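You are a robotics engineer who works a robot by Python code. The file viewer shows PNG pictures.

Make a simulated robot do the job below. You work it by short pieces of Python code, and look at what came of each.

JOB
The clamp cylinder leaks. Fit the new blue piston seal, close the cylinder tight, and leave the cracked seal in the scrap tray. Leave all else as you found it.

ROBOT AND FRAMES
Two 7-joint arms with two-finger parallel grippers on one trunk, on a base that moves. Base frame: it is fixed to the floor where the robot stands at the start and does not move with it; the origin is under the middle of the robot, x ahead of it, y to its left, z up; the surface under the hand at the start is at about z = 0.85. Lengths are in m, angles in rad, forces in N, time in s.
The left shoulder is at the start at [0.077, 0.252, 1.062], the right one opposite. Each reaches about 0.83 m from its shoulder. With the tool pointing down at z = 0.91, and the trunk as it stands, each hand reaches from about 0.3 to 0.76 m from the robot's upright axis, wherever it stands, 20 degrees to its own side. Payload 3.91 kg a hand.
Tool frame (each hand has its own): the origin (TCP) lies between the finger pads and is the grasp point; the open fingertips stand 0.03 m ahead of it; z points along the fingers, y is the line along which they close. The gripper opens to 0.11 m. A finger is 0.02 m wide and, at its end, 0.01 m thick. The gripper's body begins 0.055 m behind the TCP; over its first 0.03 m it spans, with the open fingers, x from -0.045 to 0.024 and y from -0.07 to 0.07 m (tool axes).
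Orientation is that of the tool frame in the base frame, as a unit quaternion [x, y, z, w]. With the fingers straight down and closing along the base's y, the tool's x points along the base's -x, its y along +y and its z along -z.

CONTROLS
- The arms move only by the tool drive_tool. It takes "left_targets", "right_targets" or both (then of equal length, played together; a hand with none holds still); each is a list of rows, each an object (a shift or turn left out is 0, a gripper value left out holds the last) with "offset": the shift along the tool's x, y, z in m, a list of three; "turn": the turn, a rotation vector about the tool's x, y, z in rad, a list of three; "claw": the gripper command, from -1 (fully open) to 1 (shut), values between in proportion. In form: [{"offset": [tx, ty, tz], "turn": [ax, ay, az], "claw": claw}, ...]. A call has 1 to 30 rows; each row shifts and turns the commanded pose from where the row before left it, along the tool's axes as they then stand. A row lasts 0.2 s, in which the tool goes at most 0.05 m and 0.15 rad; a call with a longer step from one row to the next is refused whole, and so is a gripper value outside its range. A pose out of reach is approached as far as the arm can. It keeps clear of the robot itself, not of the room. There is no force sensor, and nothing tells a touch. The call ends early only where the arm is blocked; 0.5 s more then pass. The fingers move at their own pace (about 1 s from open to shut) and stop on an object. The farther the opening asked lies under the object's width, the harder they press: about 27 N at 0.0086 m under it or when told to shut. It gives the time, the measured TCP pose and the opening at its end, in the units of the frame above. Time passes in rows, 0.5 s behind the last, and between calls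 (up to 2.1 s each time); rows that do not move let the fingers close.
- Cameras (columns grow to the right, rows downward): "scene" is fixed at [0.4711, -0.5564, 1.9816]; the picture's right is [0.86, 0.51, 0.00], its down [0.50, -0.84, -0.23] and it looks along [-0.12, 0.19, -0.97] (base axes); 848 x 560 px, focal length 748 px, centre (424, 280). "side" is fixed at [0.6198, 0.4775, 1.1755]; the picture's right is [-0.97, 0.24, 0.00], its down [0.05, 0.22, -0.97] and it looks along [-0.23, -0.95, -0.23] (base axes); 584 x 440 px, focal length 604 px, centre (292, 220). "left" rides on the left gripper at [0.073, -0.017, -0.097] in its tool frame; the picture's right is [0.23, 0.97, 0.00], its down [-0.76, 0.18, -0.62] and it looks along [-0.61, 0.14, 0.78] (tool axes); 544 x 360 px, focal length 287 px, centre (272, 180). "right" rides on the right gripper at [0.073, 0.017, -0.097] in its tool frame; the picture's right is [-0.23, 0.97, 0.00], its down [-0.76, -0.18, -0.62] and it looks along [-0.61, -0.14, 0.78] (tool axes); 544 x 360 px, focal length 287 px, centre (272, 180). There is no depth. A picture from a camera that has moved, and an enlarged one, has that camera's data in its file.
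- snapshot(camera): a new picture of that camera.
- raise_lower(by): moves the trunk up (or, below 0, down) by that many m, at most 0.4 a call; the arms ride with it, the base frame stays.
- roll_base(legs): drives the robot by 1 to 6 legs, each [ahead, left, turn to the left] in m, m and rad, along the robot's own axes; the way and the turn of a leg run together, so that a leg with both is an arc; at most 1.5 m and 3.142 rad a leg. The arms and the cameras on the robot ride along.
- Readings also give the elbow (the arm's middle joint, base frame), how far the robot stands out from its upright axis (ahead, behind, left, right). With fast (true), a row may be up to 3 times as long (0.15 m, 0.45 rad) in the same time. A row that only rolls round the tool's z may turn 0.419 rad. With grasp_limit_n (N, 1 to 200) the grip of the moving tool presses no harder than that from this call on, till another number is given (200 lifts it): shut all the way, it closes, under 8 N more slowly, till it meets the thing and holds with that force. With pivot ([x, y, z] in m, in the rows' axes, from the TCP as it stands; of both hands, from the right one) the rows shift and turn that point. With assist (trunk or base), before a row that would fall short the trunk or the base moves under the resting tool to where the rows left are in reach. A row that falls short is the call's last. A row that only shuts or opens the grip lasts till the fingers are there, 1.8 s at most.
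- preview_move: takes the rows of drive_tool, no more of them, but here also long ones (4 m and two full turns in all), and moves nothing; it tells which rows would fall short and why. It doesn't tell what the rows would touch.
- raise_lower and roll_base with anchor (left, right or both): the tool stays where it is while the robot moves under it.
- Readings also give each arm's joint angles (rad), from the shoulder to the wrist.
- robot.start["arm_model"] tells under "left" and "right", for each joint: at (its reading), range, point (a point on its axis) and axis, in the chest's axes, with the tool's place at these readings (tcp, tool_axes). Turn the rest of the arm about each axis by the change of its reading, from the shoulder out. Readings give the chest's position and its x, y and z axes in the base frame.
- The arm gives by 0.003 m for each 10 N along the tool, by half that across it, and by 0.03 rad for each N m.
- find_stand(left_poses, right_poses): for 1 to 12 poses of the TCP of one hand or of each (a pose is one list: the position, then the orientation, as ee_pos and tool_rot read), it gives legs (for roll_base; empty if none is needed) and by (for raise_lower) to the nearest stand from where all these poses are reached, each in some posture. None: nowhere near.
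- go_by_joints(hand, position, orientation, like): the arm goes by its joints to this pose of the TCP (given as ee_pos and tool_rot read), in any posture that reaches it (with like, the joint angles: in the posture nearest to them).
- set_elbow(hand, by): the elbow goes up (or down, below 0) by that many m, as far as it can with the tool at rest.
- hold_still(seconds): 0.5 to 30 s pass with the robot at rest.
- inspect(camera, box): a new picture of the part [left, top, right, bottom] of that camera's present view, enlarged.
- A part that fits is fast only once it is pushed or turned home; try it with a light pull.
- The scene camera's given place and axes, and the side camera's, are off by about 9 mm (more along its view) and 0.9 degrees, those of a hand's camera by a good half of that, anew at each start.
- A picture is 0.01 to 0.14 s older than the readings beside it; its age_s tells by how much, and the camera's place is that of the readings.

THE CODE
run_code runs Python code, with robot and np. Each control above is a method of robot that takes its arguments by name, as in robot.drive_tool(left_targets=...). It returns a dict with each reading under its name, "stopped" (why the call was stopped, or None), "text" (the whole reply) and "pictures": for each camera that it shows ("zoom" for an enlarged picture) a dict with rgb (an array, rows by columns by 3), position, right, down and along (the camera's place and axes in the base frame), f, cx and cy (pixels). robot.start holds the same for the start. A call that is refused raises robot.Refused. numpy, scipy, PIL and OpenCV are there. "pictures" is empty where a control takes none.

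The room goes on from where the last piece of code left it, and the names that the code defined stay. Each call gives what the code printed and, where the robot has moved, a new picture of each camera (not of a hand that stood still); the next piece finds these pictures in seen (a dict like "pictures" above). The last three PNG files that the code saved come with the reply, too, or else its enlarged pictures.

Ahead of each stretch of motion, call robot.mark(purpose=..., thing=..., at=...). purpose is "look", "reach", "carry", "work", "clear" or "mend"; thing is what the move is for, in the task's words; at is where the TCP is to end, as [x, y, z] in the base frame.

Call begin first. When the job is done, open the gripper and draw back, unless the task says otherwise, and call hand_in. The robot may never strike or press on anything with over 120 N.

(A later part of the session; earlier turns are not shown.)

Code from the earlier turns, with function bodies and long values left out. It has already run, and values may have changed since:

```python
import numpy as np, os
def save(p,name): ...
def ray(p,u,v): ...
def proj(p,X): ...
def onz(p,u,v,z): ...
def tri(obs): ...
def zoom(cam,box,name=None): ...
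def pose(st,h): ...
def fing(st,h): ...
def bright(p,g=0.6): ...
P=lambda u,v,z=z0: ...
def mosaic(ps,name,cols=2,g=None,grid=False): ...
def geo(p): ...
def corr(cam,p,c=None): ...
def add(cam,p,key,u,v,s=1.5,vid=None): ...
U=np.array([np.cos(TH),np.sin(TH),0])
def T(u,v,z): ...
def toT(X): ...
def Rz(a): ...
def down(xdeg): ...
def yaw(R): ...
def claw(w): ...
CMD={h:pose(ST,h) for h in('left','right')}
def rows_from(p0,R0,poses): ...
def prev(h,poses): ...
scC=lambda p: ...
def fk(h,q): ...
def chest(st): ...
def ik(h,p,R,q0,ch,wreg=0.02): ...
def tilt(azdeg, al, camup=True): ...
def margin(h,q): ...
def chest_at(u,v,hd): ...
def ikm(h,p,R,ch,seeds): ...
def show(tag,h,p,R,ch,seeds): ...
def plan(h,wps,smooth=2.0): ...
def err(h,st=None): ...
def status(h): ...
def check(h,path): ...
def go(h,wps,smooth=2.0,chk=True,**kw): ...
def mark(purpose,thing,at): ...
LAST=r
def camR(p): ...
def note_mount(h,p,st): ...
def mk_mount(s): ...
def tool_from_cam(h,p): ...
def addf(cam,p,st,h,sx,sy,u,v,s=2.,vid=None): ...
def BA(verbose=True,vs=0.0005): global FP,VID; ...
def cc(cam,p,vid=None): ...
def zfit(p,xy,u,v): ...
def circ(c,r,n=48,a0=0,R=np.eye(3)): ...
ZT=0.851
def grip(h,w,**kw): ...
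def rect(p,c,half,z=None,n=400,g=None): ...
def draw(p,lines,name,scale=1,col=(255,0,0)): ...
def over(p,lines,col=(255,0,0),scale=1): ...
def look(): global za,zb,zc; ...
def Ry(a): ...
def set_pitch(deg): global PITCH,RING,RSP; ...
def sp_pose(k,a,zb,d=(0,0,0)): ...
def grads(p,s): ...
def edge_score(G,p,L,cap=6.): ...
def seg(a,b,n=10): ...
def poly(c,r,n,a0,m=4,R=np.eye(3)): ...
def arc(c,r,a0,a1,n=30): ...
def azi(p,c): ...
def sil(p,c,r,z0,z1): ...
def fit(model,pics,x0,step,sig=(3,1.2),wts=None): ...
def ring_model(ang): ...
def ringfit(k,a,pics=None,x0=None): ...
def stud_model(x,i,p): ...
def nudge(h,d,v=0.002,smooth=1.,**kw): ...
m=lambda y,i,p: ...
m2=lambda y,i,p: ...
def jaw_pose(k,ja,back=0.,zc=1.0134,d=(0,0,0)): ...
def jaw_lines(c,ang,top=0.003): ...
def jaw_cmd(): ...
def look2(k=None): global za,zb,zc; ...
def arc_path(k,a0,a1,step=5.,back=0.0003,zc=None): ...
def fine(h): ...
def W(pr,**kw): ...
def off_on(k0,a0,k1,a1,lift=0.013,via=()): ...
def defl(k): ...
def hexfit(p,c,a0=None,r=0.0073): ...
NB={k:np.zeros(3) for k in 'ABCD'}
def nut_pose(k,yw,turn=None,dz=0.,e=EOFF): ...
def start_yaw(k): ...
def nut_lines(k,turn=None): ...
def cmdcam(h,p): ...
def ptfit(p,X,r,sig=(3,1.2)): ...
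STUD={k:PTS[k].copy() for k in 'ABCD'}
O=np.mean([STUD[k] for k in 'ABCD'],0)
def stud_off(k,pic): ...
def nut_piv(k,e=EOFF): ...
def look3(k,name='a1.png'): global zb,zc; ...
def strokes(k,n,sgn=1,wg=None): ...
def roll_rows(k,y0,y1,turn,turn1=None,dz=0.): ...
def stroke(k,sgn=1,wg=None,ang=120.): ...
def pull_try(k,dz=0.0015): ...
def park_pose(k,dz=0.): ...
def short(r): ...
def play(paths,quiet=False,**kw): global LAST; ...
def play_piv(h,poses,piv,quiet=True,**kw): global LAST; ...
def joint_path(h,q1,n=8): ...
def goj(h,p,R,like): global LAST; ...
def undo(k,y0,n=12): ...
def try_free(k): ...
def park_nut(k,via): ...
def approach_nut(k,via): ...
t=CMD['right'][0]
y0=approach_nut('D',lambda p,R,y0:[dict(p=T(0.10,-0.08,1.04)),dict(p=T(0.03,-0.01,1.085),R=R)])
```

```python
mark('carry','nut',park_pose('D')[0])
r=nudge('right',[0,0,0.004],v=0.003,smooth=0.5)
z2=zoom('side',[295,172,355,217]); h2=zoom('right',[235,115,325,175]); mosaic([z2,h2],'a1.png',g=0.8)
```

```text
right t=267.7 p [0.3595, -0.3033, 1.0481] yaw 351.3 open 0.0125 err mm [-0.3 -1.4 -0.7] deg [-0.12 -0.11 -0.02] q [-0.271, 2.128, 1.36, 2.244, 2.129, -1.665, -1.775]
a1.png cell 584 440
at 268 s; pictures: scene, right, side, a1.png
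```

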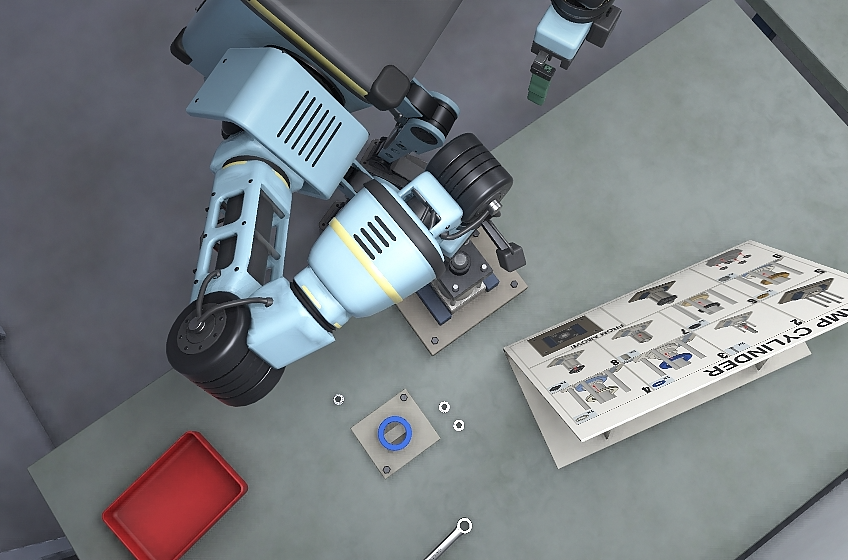

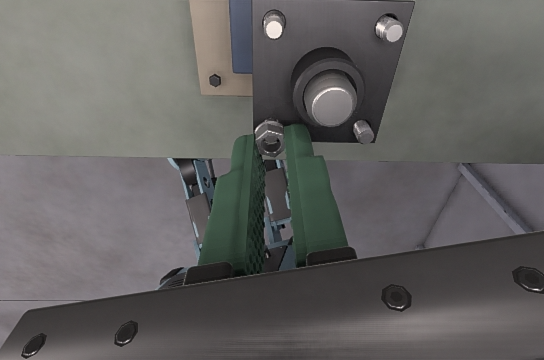

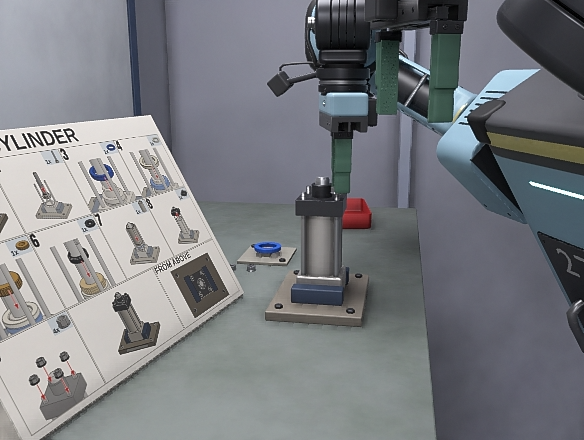

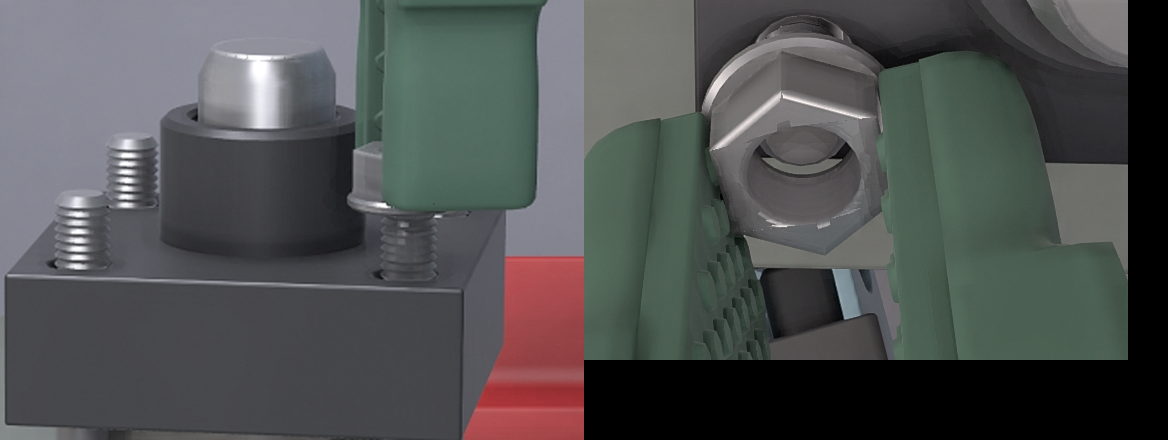

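```python
k='D'; p,R=park_pose(k,-0.0003); t,R0=CMD['right']
mark('carry','nut',p)
r=go('right',[dict(p=t+[0,0,0.012],v=0.008),dict(p=t+[0.004,0,0.035],R=down(340),v=0.02),dict(p=T(0.05,-0.06,1.08),R=down(300)),dict(p=p+[0,-0.005,0.13],R=R),dict(p=p+[0,0,0.022]),dict(p=p+[0,0,0.005],v=0.012),dict(p=p,v=0.003)],smooth=1.5)
mark('clear','nut',p+[0,0,0.02]); r=grip('right',0.019)
YH=156.3; ph=np.r_[O[:2],1.0175]
mark('reach','cylinder head',ph)
r=go('right',[dict(p=p+[0,0,0.02],v=0.02),dict(p=T(0.09,-0.11,1.04),R=down(215),w=0.05),dict(p=ph+[0,0,0.065],R=down(YH),w=0.082),dict(p=ph+[0,0,0.025],v=0.02),dict(p=ph,v=0.01)],smooth=1.5)
zb=zoom('side',[272,160,372,235]); zc=zoom('right',[150,60,390,220]); mosaic([zb,zc],'a1.png',g=0.8); print(fine('right'))
```

```text
right t=272.1 p [0.424, -0.4776, 0.8816] yaw 246.2 open 0.0125 err mm [ 2.1 -0.   0.4] deg [-0.22  0.13 -0.13] q [-0.361, 1.768, 0.885, 2.051, 1.653, -1.475, -0.524]
right t=272.7 p [0.4227, -0.4774, 0.8807] yaw 246.2 open 0.0197 err mm [ 0.8  0.2 -0.5] deg [-0.22  0.13 -0.13] q [-0.363, 1.768, 0.881, 2.053, 1.649, -1.471, -0.524]
right t=276.8 p [0.3775, -0.3327, 1.0179] yaw 156.2 open 0.0819 err mm [1.2 1.1 0.4] deg [ 0.02  0.11 -0.09] q [-0.073, 2.093, 1.011, 2.238, 2.079, -1.539, 1.466]
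a1.png cell 584 440
(array([ 0. ,  0.9, -0.4]), array([ 0.07,  0.07, -0.04]))
at 277 s; pictures: scene, right, side, a1.png
```

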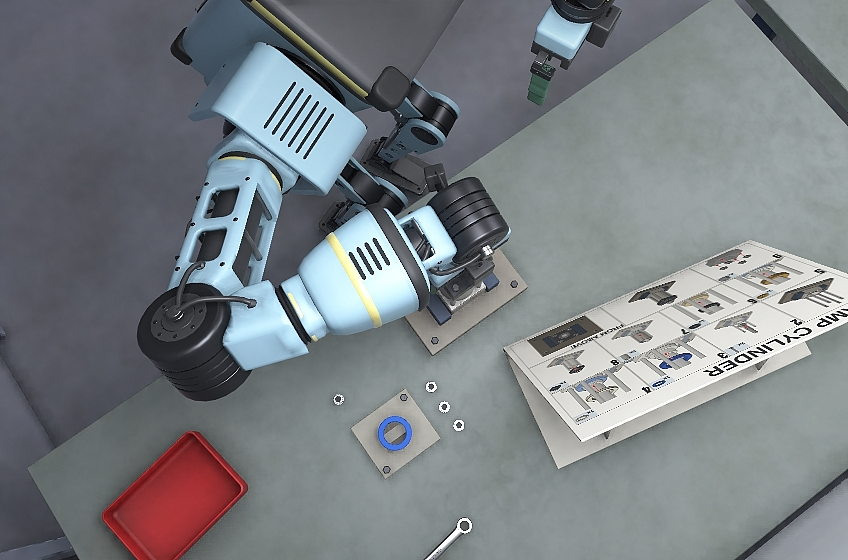

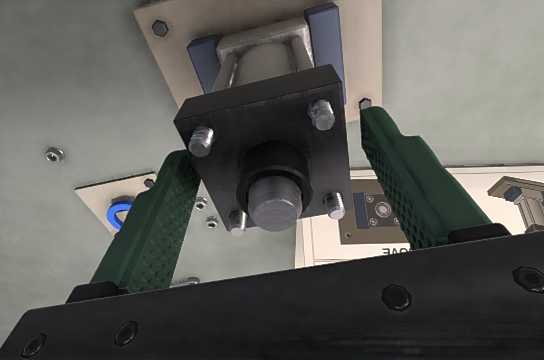

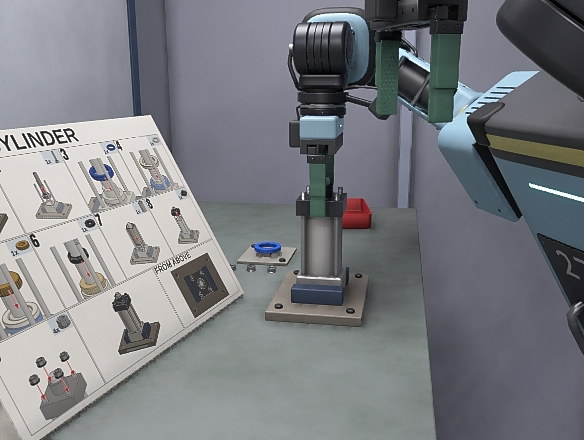

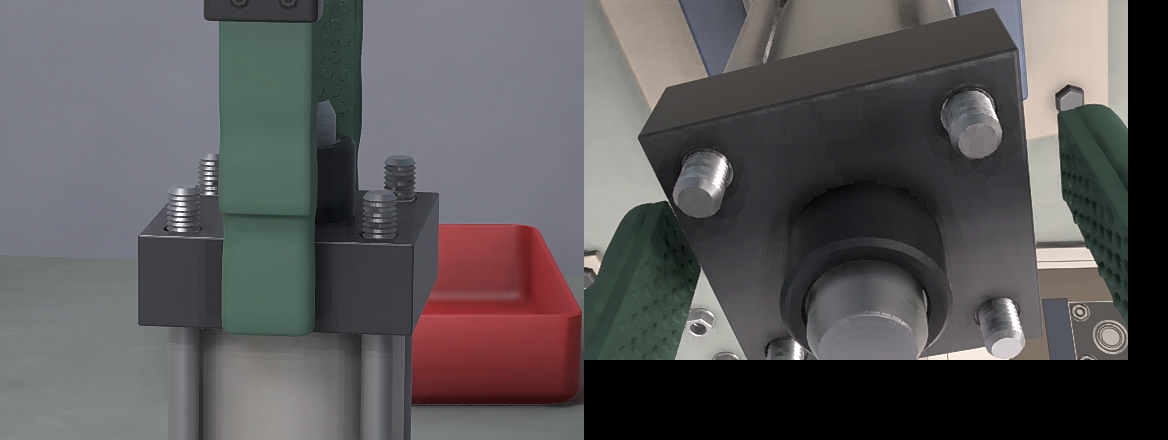

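```python
HEADG=(CMD['right'][0].copy(),CMD['right'][1].copy())
r=grip('right',0); href=zoom('right',[150,60,390,220])
mark('carry','cylinder head',T(0.23,-0.205,0.885))
r=nudge('right',[0,0,0.014],v=0.004)
zb=zoom('side',[272,150,372,225]); zc=zoom('right',[150,60,390,220]); zd=zoom('side',[272,250,372,325]); mosaic([zb,zc,zd,href],'a1.png',g=0.8); print(fine('right'))
```

```text
right t=277.8 p [0.3775, -0.3327, 1.0177] yaw 156.2 open 0.0646 err mm [1.2 1.1 0.2] deg [ 0.02  0.11 -0.09] q [-0.073, 2.093, 1.011, 2.239, 2.079, -1.539, 1.466]
right t=279.3 p [0.3785, -0.3322, 1.031] yaw 156.2 open 0.0646 err mm [ 2.2  1.6 -0.5] deg [ 0.02  0.11 -0.09] q [-0.075, 2.094, 1.054, 2.215, 2.103, -1.578, 1.463]
a1.png cell 584 440
(array([ 0.5,  0.5, -0.1]), array([ 0.01,  0.17, -0.06]))
at 279 s; pictures: scene, right, side, a1.png
```

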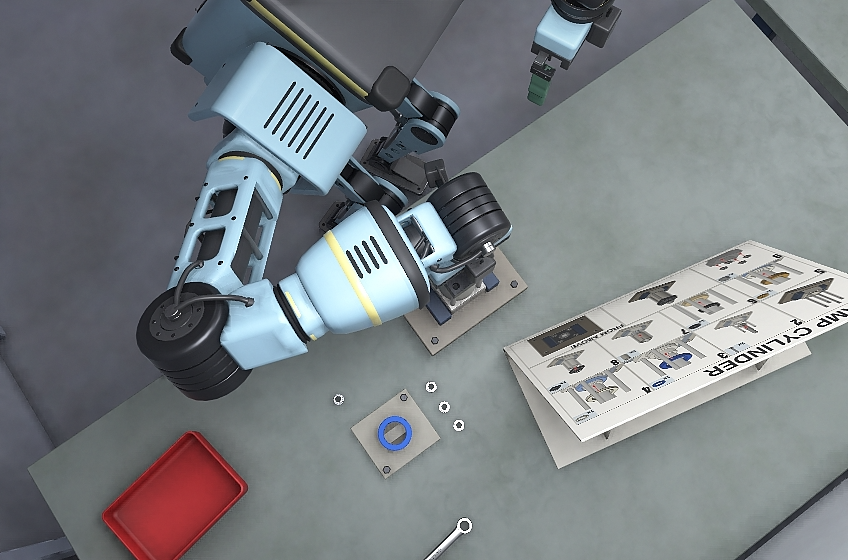

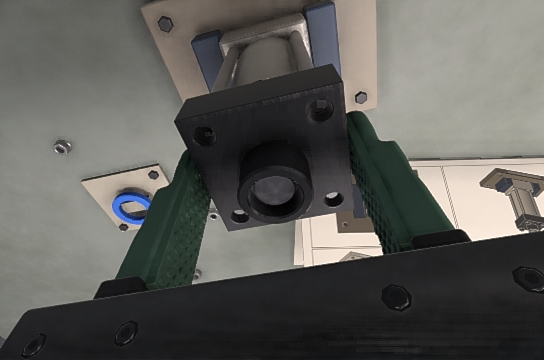

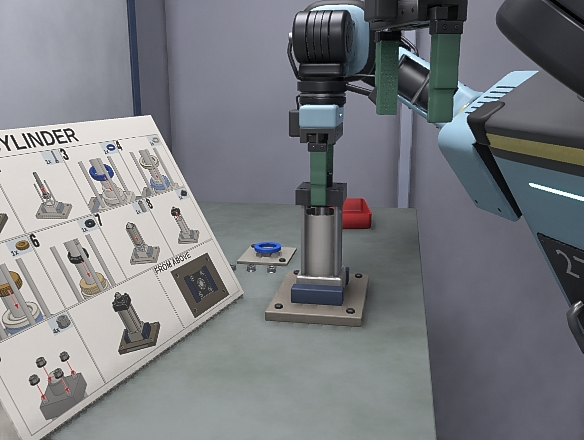

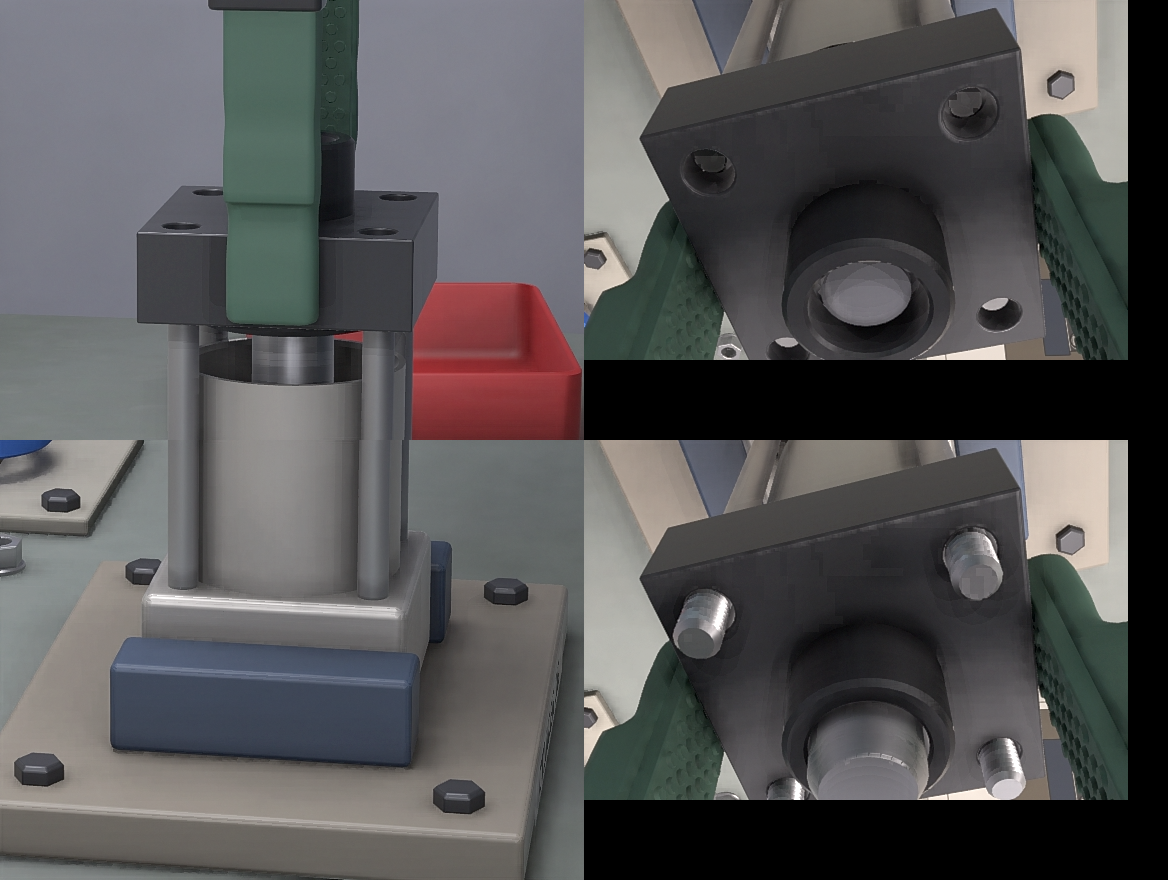

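```python
r=go('right',[dict(p=HEADG[0]+[0,0,0.040],v=0.008),dict(p=HEADG[0]+[0,0,0.068],v=0.012)],smooth=1.)
zb=zoom('side',[272,125,372,225]); ps=cc('side',zb)
c=np.r_[O[:2],0]; L=[]
for z in np.arange(0.98,1.061,0.005): L.append([c+U*0.04+[0,0,z],c+U*0.035+[0,0,z]])
save(over(ps,L,scale=2),'a1.png'); print(fine('right'))
```

```text
right t=281.1 p [0.3764, -0.3344, 1.0853] yaw 156.2 open 0.0646 err mm [ 0.1 -0.6 -0.2] deg [ 0.02  0.11 -0.09] q [0.01, 2.136, 1.091, 2.108, 2.213, -1.677, 1.421]
(array([-0.1, -0.2, -0.5]), array([ 0.07,  0.16, -0.07]))
at 281 s; pictures: scene, right, side, a1.png
```

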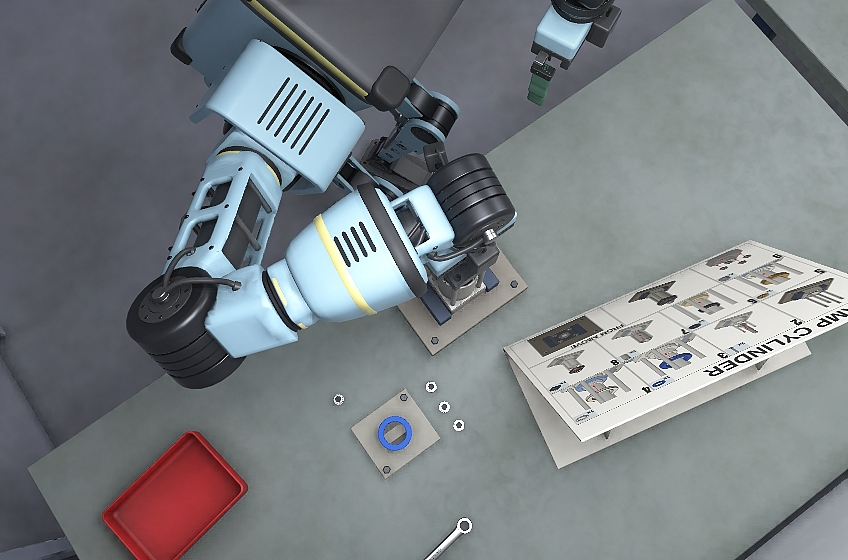

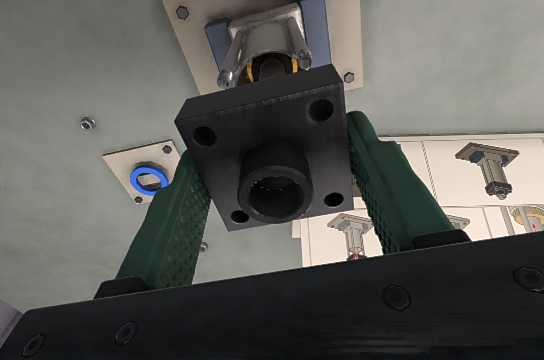

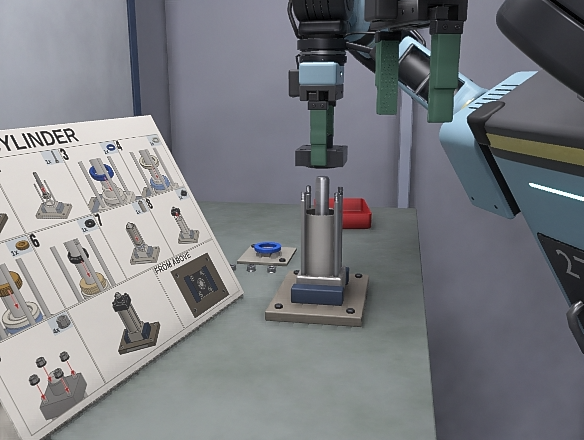

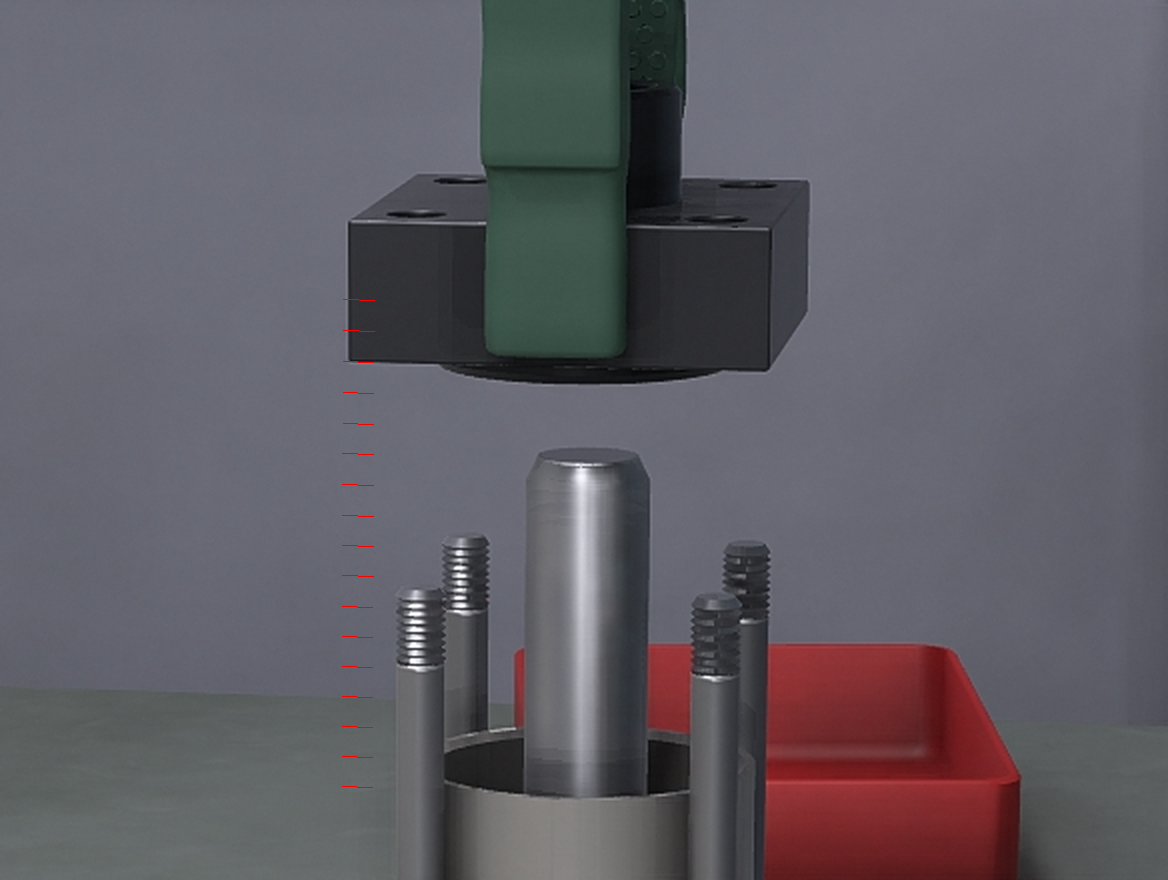

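```python
PHEAD=T(0.228,-0.205,0.8863); R=down(YH)
r=go('right',[dict(p=T(0.08,-0.11,1.075)),dict(p=PHEAD+[-0.01,0.01,0.09]),dict(p=PHEAD+[0,0,0.025]),dict(p=PHEAD+[0,0,0.005],v=0.01),dict(p=PHEAD,v=0.0025)],smooth=1.5)
hc=zoom('right',[150,60,390,220]); print(fine('right'))
mark('clear','cylinder head',PHEAD+[0,0,0.04]); r=grip('right',0.078); hc2=zoom('right',[150,60,390,220])
pb=np.r_[O[:2],0.992]
mark('reach','barrel',pb)
r=go('right',[dict(p=PHEAD+[0,0,0.05],v=0.03),dict(p=T(0.11,-0.12,1.05)),dict(p=pb+[0,0,0.085],w=0.072),dict(p=pb+[0,0,0.03],v=0.025),dict(p=pb,v=0.012)],smooth=1.5)
zb=zoom('side',[272,150,372,250]); zc=zoom('right',[150,60,390,220]); mosaic([hc,hc2,zb,zc],'a1.png',g=0.8); print(fine('right'))
```

```text
right t=284.2 p [0.5008, -0.6135, 0.8868] yaw 156.2 open 0.0646 err mm [-0.9  0.1  0.5] deg [ 0.02  0.11 -0.09] q [-0.422, 1.899, 0.833, 1.442, 1.773, -1.422, 0.531]
(array([-1. ,  0.5,  0. ]), array([ 0.07,  0.08, -0.05]))
right t=284.7 p [0.5012, -0.6139, 0.8868] yaw 156.2 open 0.0786 err mm [-0.5 -0.3  0.5] deg [ 0.02  0.11 -0.09] q [-0.422, 1.901, 0.833, 1.44, 1.775, -1.421, 0.527]
right t=288.4 p [0.3777, -0.3341, 0.9915] yaw 156.2 open 0.0731 err mm [ 1.4 -0.3 -0.5] deg [-0.11  0.02 -0.09] q [-0.133, 2.073, 0.998, 2.274, 2.009, -1.497, 1.487]
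a1.png cell 584 440
(array([ 0.9, -0.8, -1. ]), array([-0.08,  0.02, -0.07]))
at 288 s; pictures: scene, right, side, a1.png
```

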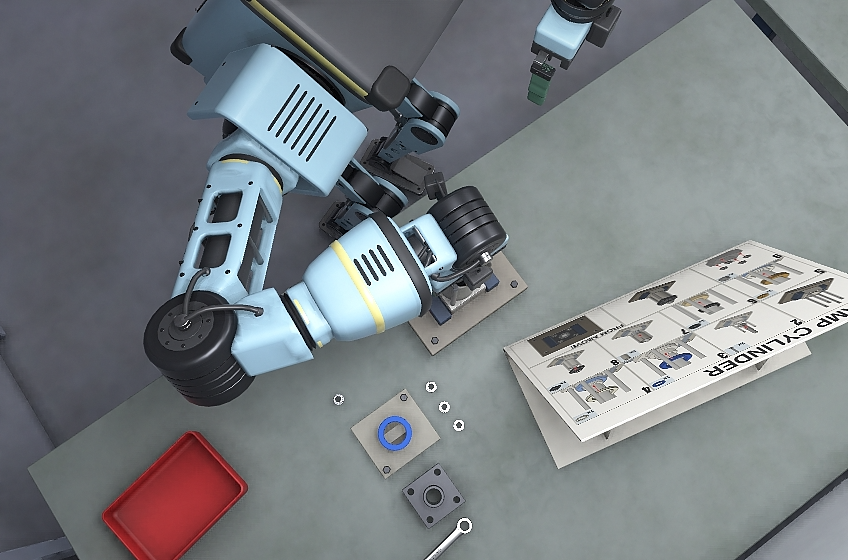

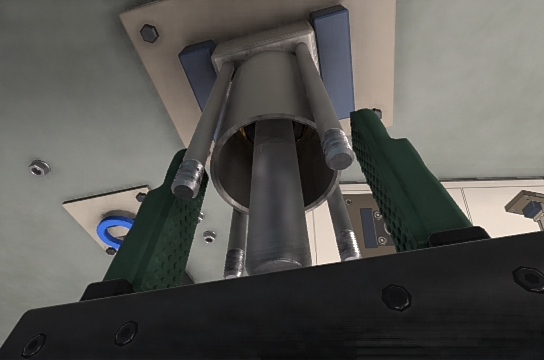

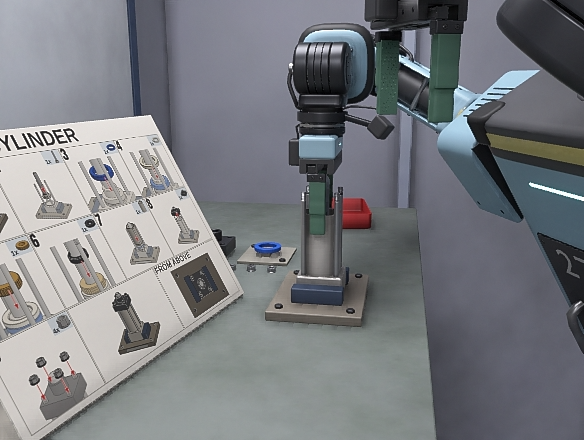

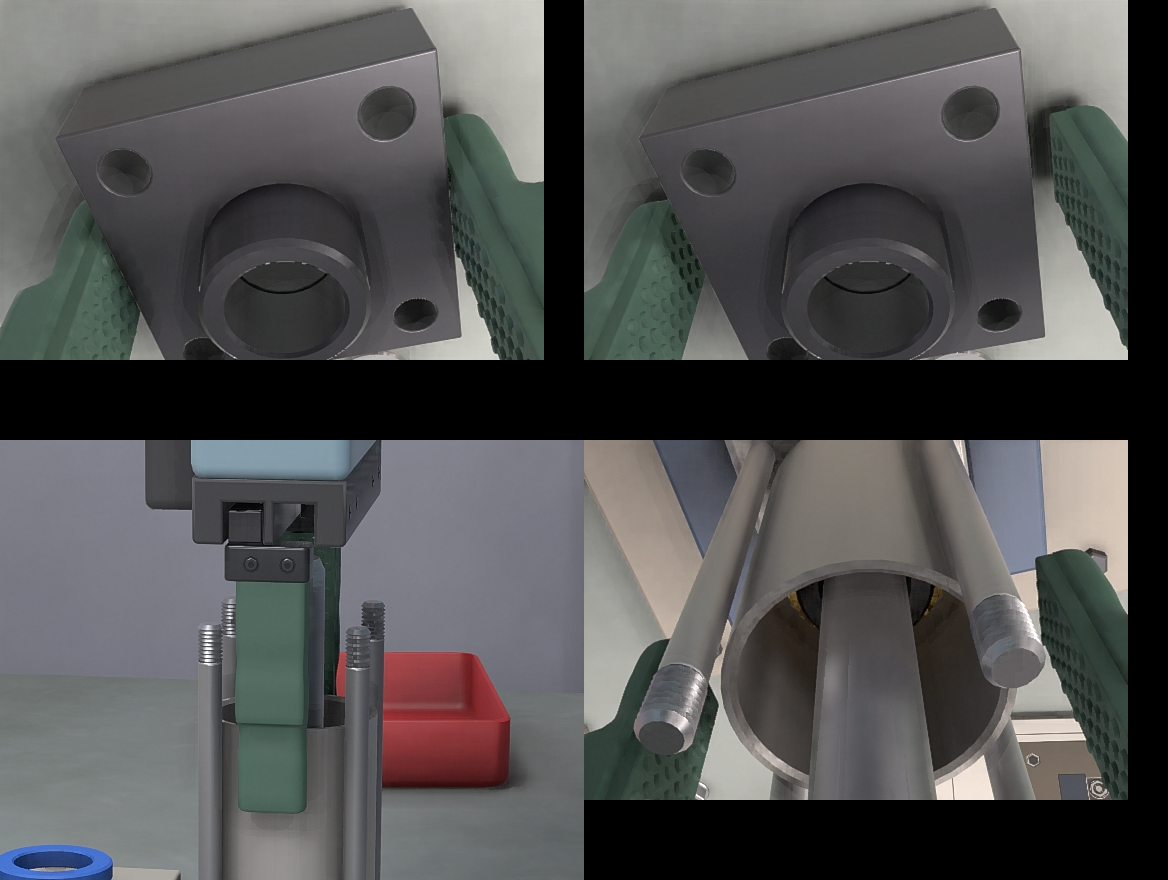

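```python
pb=pb-U*0.0006+[0,0,0.0005]
r=play({'right':[(pb,R),(pb,R,1.0)]}); BARG=(pb.copy(),R.copy()); bref=zoom('right',[150,60,390,220])
mark('carry','barrel',T(0.215,-0.31,0.945))
r=go('right',[dict(p=pb+[0,0,0.008],v=0.003),dict(p=pb+[0,0,0.045],v=0.007)],smooth=1.)
zb=zoom('side',[272,130,372,230]); zc=zoom('right',[150,60,390,220]); zd=zoom('side',[285,230,365,290]); mosaic([zb,zd,bref,zc],'a1.png',g=0.8); print(fine('right'))
```

```text
right t=289.5 p [0.3771, -0.3336, 0.9921] yaw 156.2 open 0.0549 err mm [ 1.3 -0.1 -0.4] deg [-0.11  0.02 -0.09] q [-0.129, 2.075, 0.998, 2.278, 2.012, -1.499, 1.489]
right t=291.6 p [0.3749, -0.3347, 1.0384] yaw 156.2 open 0.0549 err mm [-0.9 -1.2  0.9] deg [-0.09  0.14 -0.09] q [-0.047, 2.1, 1.038, 2.206, 2.121, -1.581, 1.456]
a1.png cell 584 440
(array([ 0. , -1.8,  0.3]), array([-0.09,  0.16, -0.07]))
at 292 s; pictures: scene, right, side, a1.png
```

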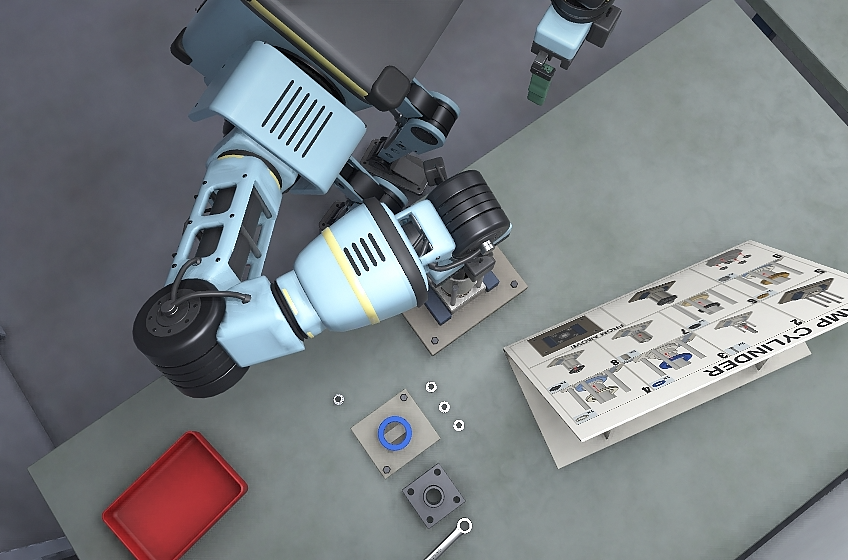

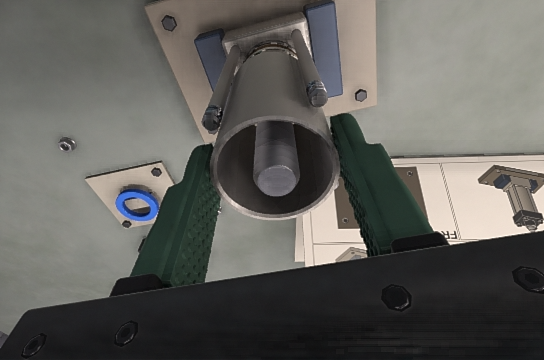

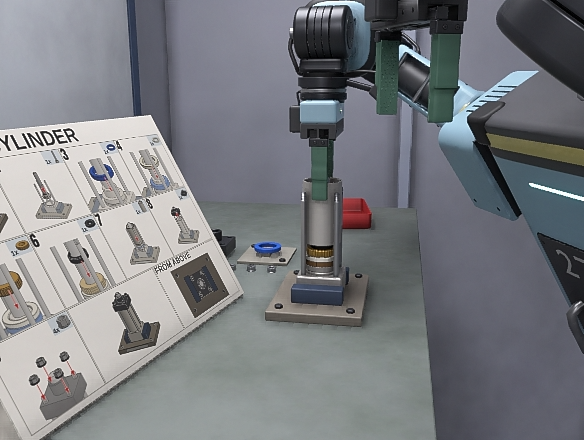

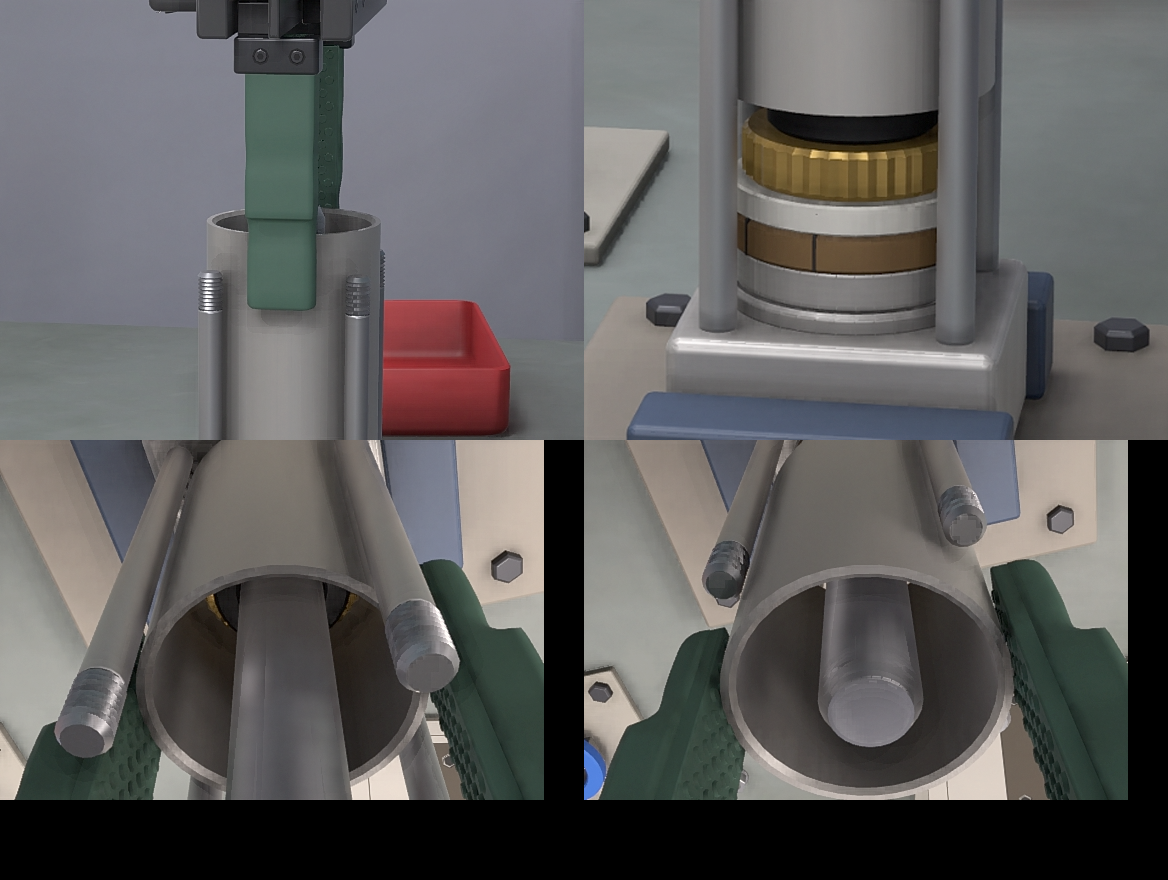

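```python
ps=cc('side',zd); vd=np.array(ps['position'])-O; vd[2]=0; vd/=np.linalg.norm(vd)
print('cap',zfit(ps,STUD['D']+vd*0.004,371,345),zfit(ps,STUD['C']+vd*0.004,131,332))
for nm,rr,v in [('barrel bottom',0.0275,117),('black bottom',0.017,143),('brass top',0.021,155),('brass bottom',0.021,202),('white top',0.0247,208),('white bottom',0.0247,238),('seal bottom',0.0247,275),('flange bottom',0.0245,313),('spigot top',0.0245,317),('spigot bottom',0.0245,335)]:
    X=O+vd*rr; u=proj(ps,np.r_[X[:2],0.92])[0]; print(nm,np.round(zfit(ps,X,u,v),4))
path=plan('right',[dict(p=pb+[0,0,0.152],v=0.015),dict(p=T(0.09,-0.13,1.14)),dict(p=T(0.2,-0.29,1.06)),dict(p=T(0.215,-0.31,0.96))],1.5); print(check('right',path))
```

```text
cap (np.float64(0.89805), np.float64(1.9396459483913557)) (np.float64(0.8978), np.float64(0.3232619413086234))
barrel bottom [0.9427 1.5356]
black bottom [0.9345 0.964 ]
brass top [0.9332 0.8839]
brass bottom [0.9238 0.2556]
white top [0.9237 0.271 ]
white bottom [0.9176 0.1843]
seal bottom [0.9101 0.6648]
flange bottom [0.9023 1.1781]
spigot top [0.9015 1.228 ]
spigot bottom [0.8978 1.4749]
True
at 292 s; pictures: scene, side
```

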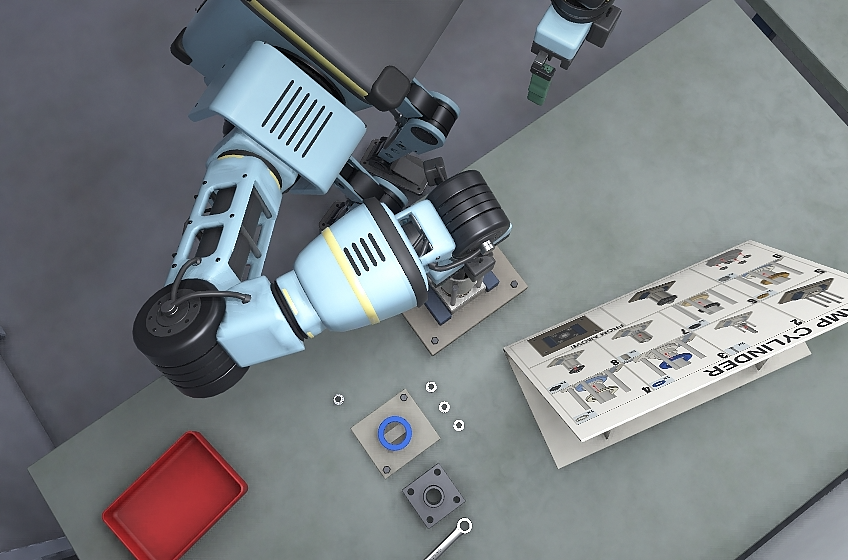

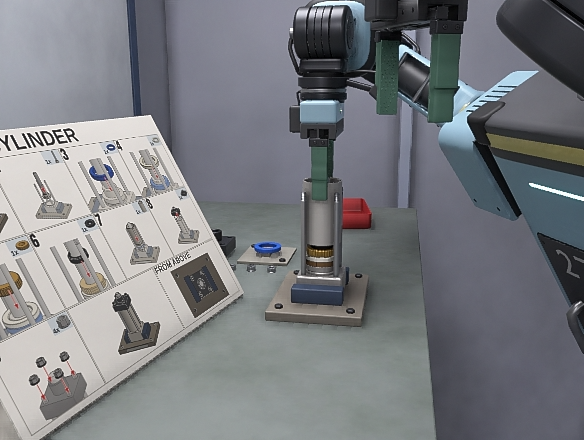

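```python
PBAR=T(0.215,-0.305,0.9453)
r=go('right',[dict(p=pb+[0,0,0.125],v=0.014),dict(p=pb+[0,0,0.160],v=0.02),dict(p=T(0.09,-0.13,1.14)),dict(p=PBAR+[-0.012,0.012,0.10]),dict(p=PBAR+[0,0,0.03]),dict(p=PBAR+[0,0,0.005],v=0.01),dict(p=PBAR,v=0.0025)],smooth=1.5)
zc=zoom('right',[150,60,390,220]); print(fine('right'))
mark('clear','barrel',PBAR+[0,0,0.04]); r=grip('right',0.068); zc2=zoom('right',[150,60,390,220])
zd=zoom('side',[280,165,370,300]); ze=zoom('scene',[400,222,520,312]); zf=zoom('side',[295,235,350,280])
mosaic([zc,zc2,zd,zf],'a1.png',g=0.8); save(ze,'a2.png')
```

```text
right t=296.6 p [0.4493, -0.6989, 0.9461] yaw 156.2 open 0.0549 err mm [-0.   0.8  0.8] deg [ 0.    0.   -0.07] q [0.082, 1.854, 0.387, 1.321, 1.838, -1.531, 0.279]
(array([-0.3,  0.3,  0.4]), array([-0.08,  0.07, -0.05]))
right t=297.1 p [0.4486, -0.6992, 0.9449] yaw 156.2 open 0.0676 err mm [-0.7  0.5 -0.4] deg [ 0.    0.   -0.07] q [0.087, 1.848, 0.386, 1.325, 1.833, -1.531, 0.279]
a1.png cell 584 440
at 297 s; pictures: scene, right, side, a1.png, a2.png
```

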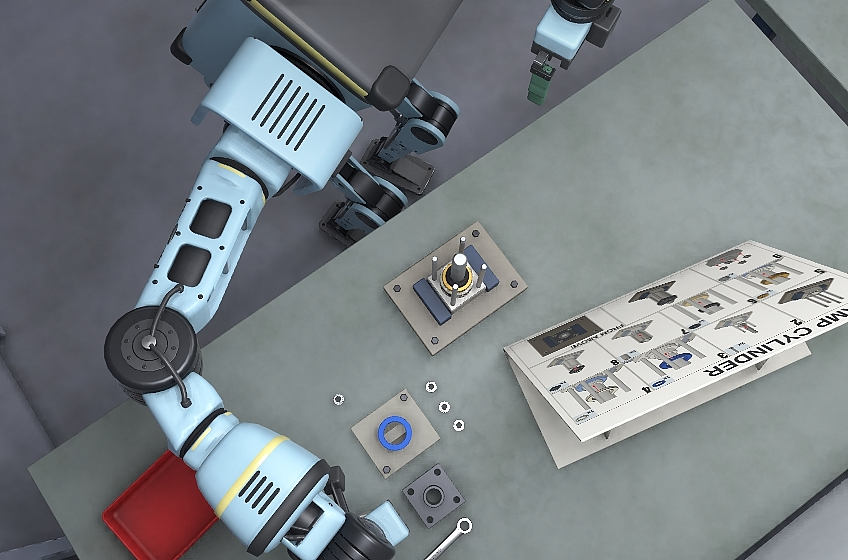

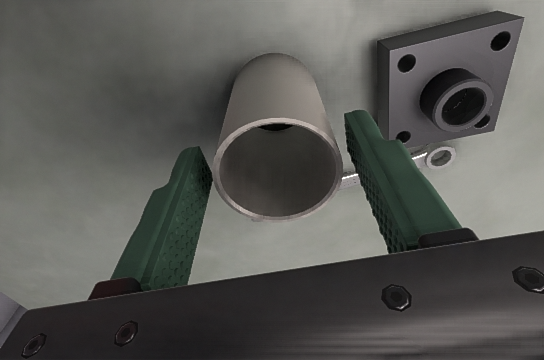

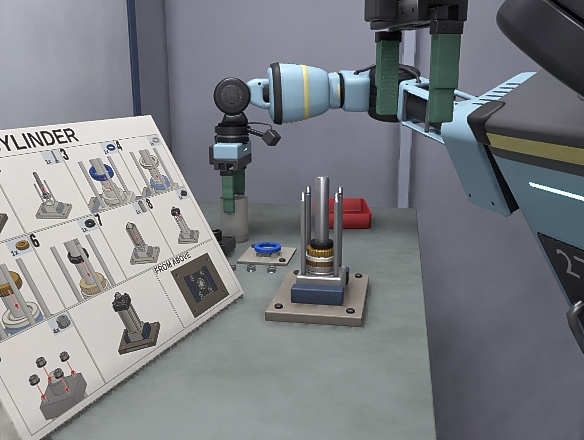

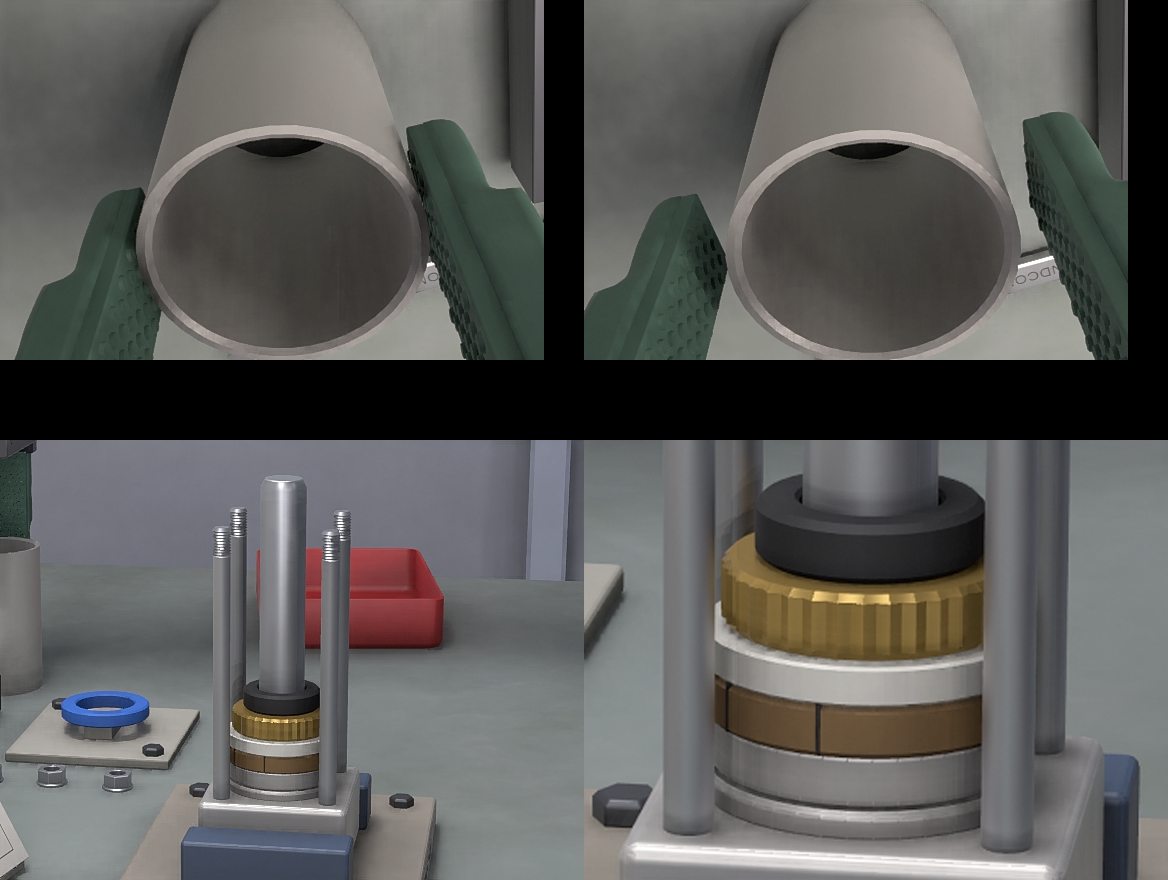

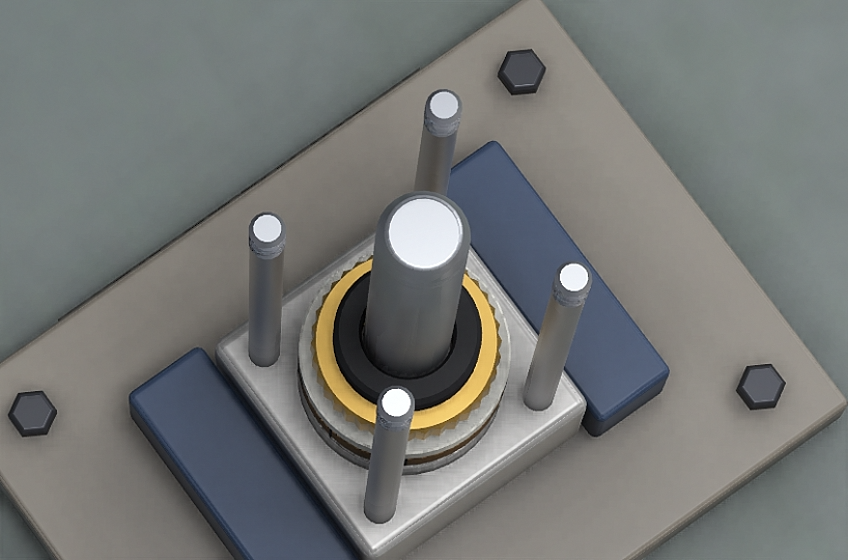

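```python
ch=chest(LAST); AZ=-45.; AL=62.
SPOT=T(0.0,0.145,ZT); print(SPOT)
KX,KZ=-0.0097,0.028     # the pad's lower tip corner in the tool frame
def side_pose(c,zk,az=None,al=None,ahead=0.003):
    """left hand round a ring with axis through c: pad corner at height zk, 'ahead' beyond the axis"""
    az=AZ if az is None else az; al=AL if al is None else al
    R=tilt(az,al); f=np.array([np.cos(np.radians(az)),np.sin(np.radians(az)),0])
    K=np.r_[c[:2],zk]+ahead*f
    return K-R@np.array([KX,0,KZ]),R
lat=np.array([-np.sin(np.radians(AZ)),np.cos(np.radians(AZ)),0])
PR={'black':SPOT+lat*0.215,'brass':SPOT+lat*0.15,'white':SPOT+lat*0.08,'X':T(-0.09,0.125,ZT)}
for seed in ([2.2,0.3,-1.9,2.1,0.4,-1.1,-1.3],[2.0,0.3,-1.5,2.1,-2.4,1.1,1.5]):
    for n,c,z in [('S',SPOT,0.862),('Sup',SPOT,1.0)]+[(k,v,0.852) for k,v in PR.items()]:
        p,R=side_pose(c,z); q,e,er,el=ik('left',p,R,np.array(seed),ch); print(n,np.round(q,2),round(e,4),np.round(el,2),margin('left',q))
for n,p,y in [('lift',np.r_[O[:2],1.165],156),('S',SPOT+[0,0,0.134],100),('S',SPOT+[0,0,0.134],330),('Sup',SPOT+[0,0,0.25],200),('X',PR['X']+[0,0,0.03],200),('Xup',PR['X']+[0,0,0.22],200)]:
    q,e,er,el=ik('right',p,down(y),np.array([-0.3,2.3,1.2,2.0,2.1,-1.6,0.5]),ch); print('R',n,np.round(q,2),round(e,4),np.round(el,2),margin('right',q))
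```

```text
[ 0.43506518 -0.20121095  0.851     ]
S [ 2.22  0.1  -1.93  2.15  0.27 -1.15 -1.39] 0.0 [0.41 0.2  1.08] (np.float64(0.36), 4)
Sup [ 2.52  0.17 -1.7   2.18  0.71 -1.09 -1.52] 0.0 [0.39 0.22 1.18] (np.float64(0.34), 4)
black [ 2.29  0.57 -2.06  1.96  0.21 -0.53 -1.55] 0.0 [0.37 0.35 1.09] (np.float64(0.5), 3)
brass [ 2.25  0.47 -2.02  2.06  0.2  -0.73 -1.5 ] 0.0 [0.39 0.32 1.09] (np.float64(0.45), 4)
white [ 2.23  0.31 -1.99  2.13  0.21 -0.94 -1.45] 0.0 [0.4  0.27 1.08] (np.float64(0.39), 4)
X [ 2.17  0.   -1.97  2.37  0.21 -1.48 -1.29] 0.0 [0.41 0.16 1.06] (np.float64(0.14), 4)
S [ 2.31  0.07 -2.    2.15 -2.86  1.12  1.86] 0.0001 [0.41 0.19 1.11] (np.float64(0.0), 5)
Sup [ 2.25  0.17 -1.49  2.18 -2.47  1.28  1.39] 0.0 [0.41 0.22 1.1 ] (np.float64(0.34), 4)
black [ 1.85  0.65 -1.53  1.96 -2.62  0.67  0.93] 0.0 [0.35 0.37 0.98] (np.float64(0.24), 5)
brass [ 1.48  0.48 -1.17  2.06 -2.7   0.98  0.7 ] 0.0 [0.33 0.32 0.88] (np.float64(0.16), 5)
white [ 1.63  0.39 -1.41  2.13 -2.85  1.09  1.  ] 0.0 [0.36 0.29 0.91] (np.float64(0.01), 5)
X [ 2.53 -0.19 -2.14  2.37 -2.85  1.36  2.29] 0.0 [0.38 0.1  1.17] (np.float64(0.01), 5)
R lift [ 0.23  2.27  0.98  1.91  2.38 -1.76  1.3 ] 0.0 [ 0.17 -0.55  1.28] (np.float64(0.25), 6)
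R S [-0.65  2.47  1.52  2.02  1.89 -1.6   2.75] 0.0 [ 0.34 -0.49  1.16] (np.float64(0.09), 2)
R S [-0.68  2.47  1.55  2.02  1.88 -1.63 -1.26] 0.0 [ 0.34 -0.49  1.15] (np.float64(0.09), 2)
R Sup [-0.42  2.53  1.55  1.83  2.12 -1.75  0.91] 0.0 [ 0.32 -0.48  1.22] (np.float64(0.04), 2)
R X [-0.91  2.49  1.51  2.37  1.63 -1.51  1.36] 0.0 [ 0.36 -0.49  1.09] (np.float64(0.08), 2)
R Xup [-0.34  2.5   1.55  2.15  2.22 -1.6   1.16] 0.0 [ 0.3  -0.49  1.24] (np.float64(0.07), 2)
at 297 s; pictures: none, as the robot has not moved
```

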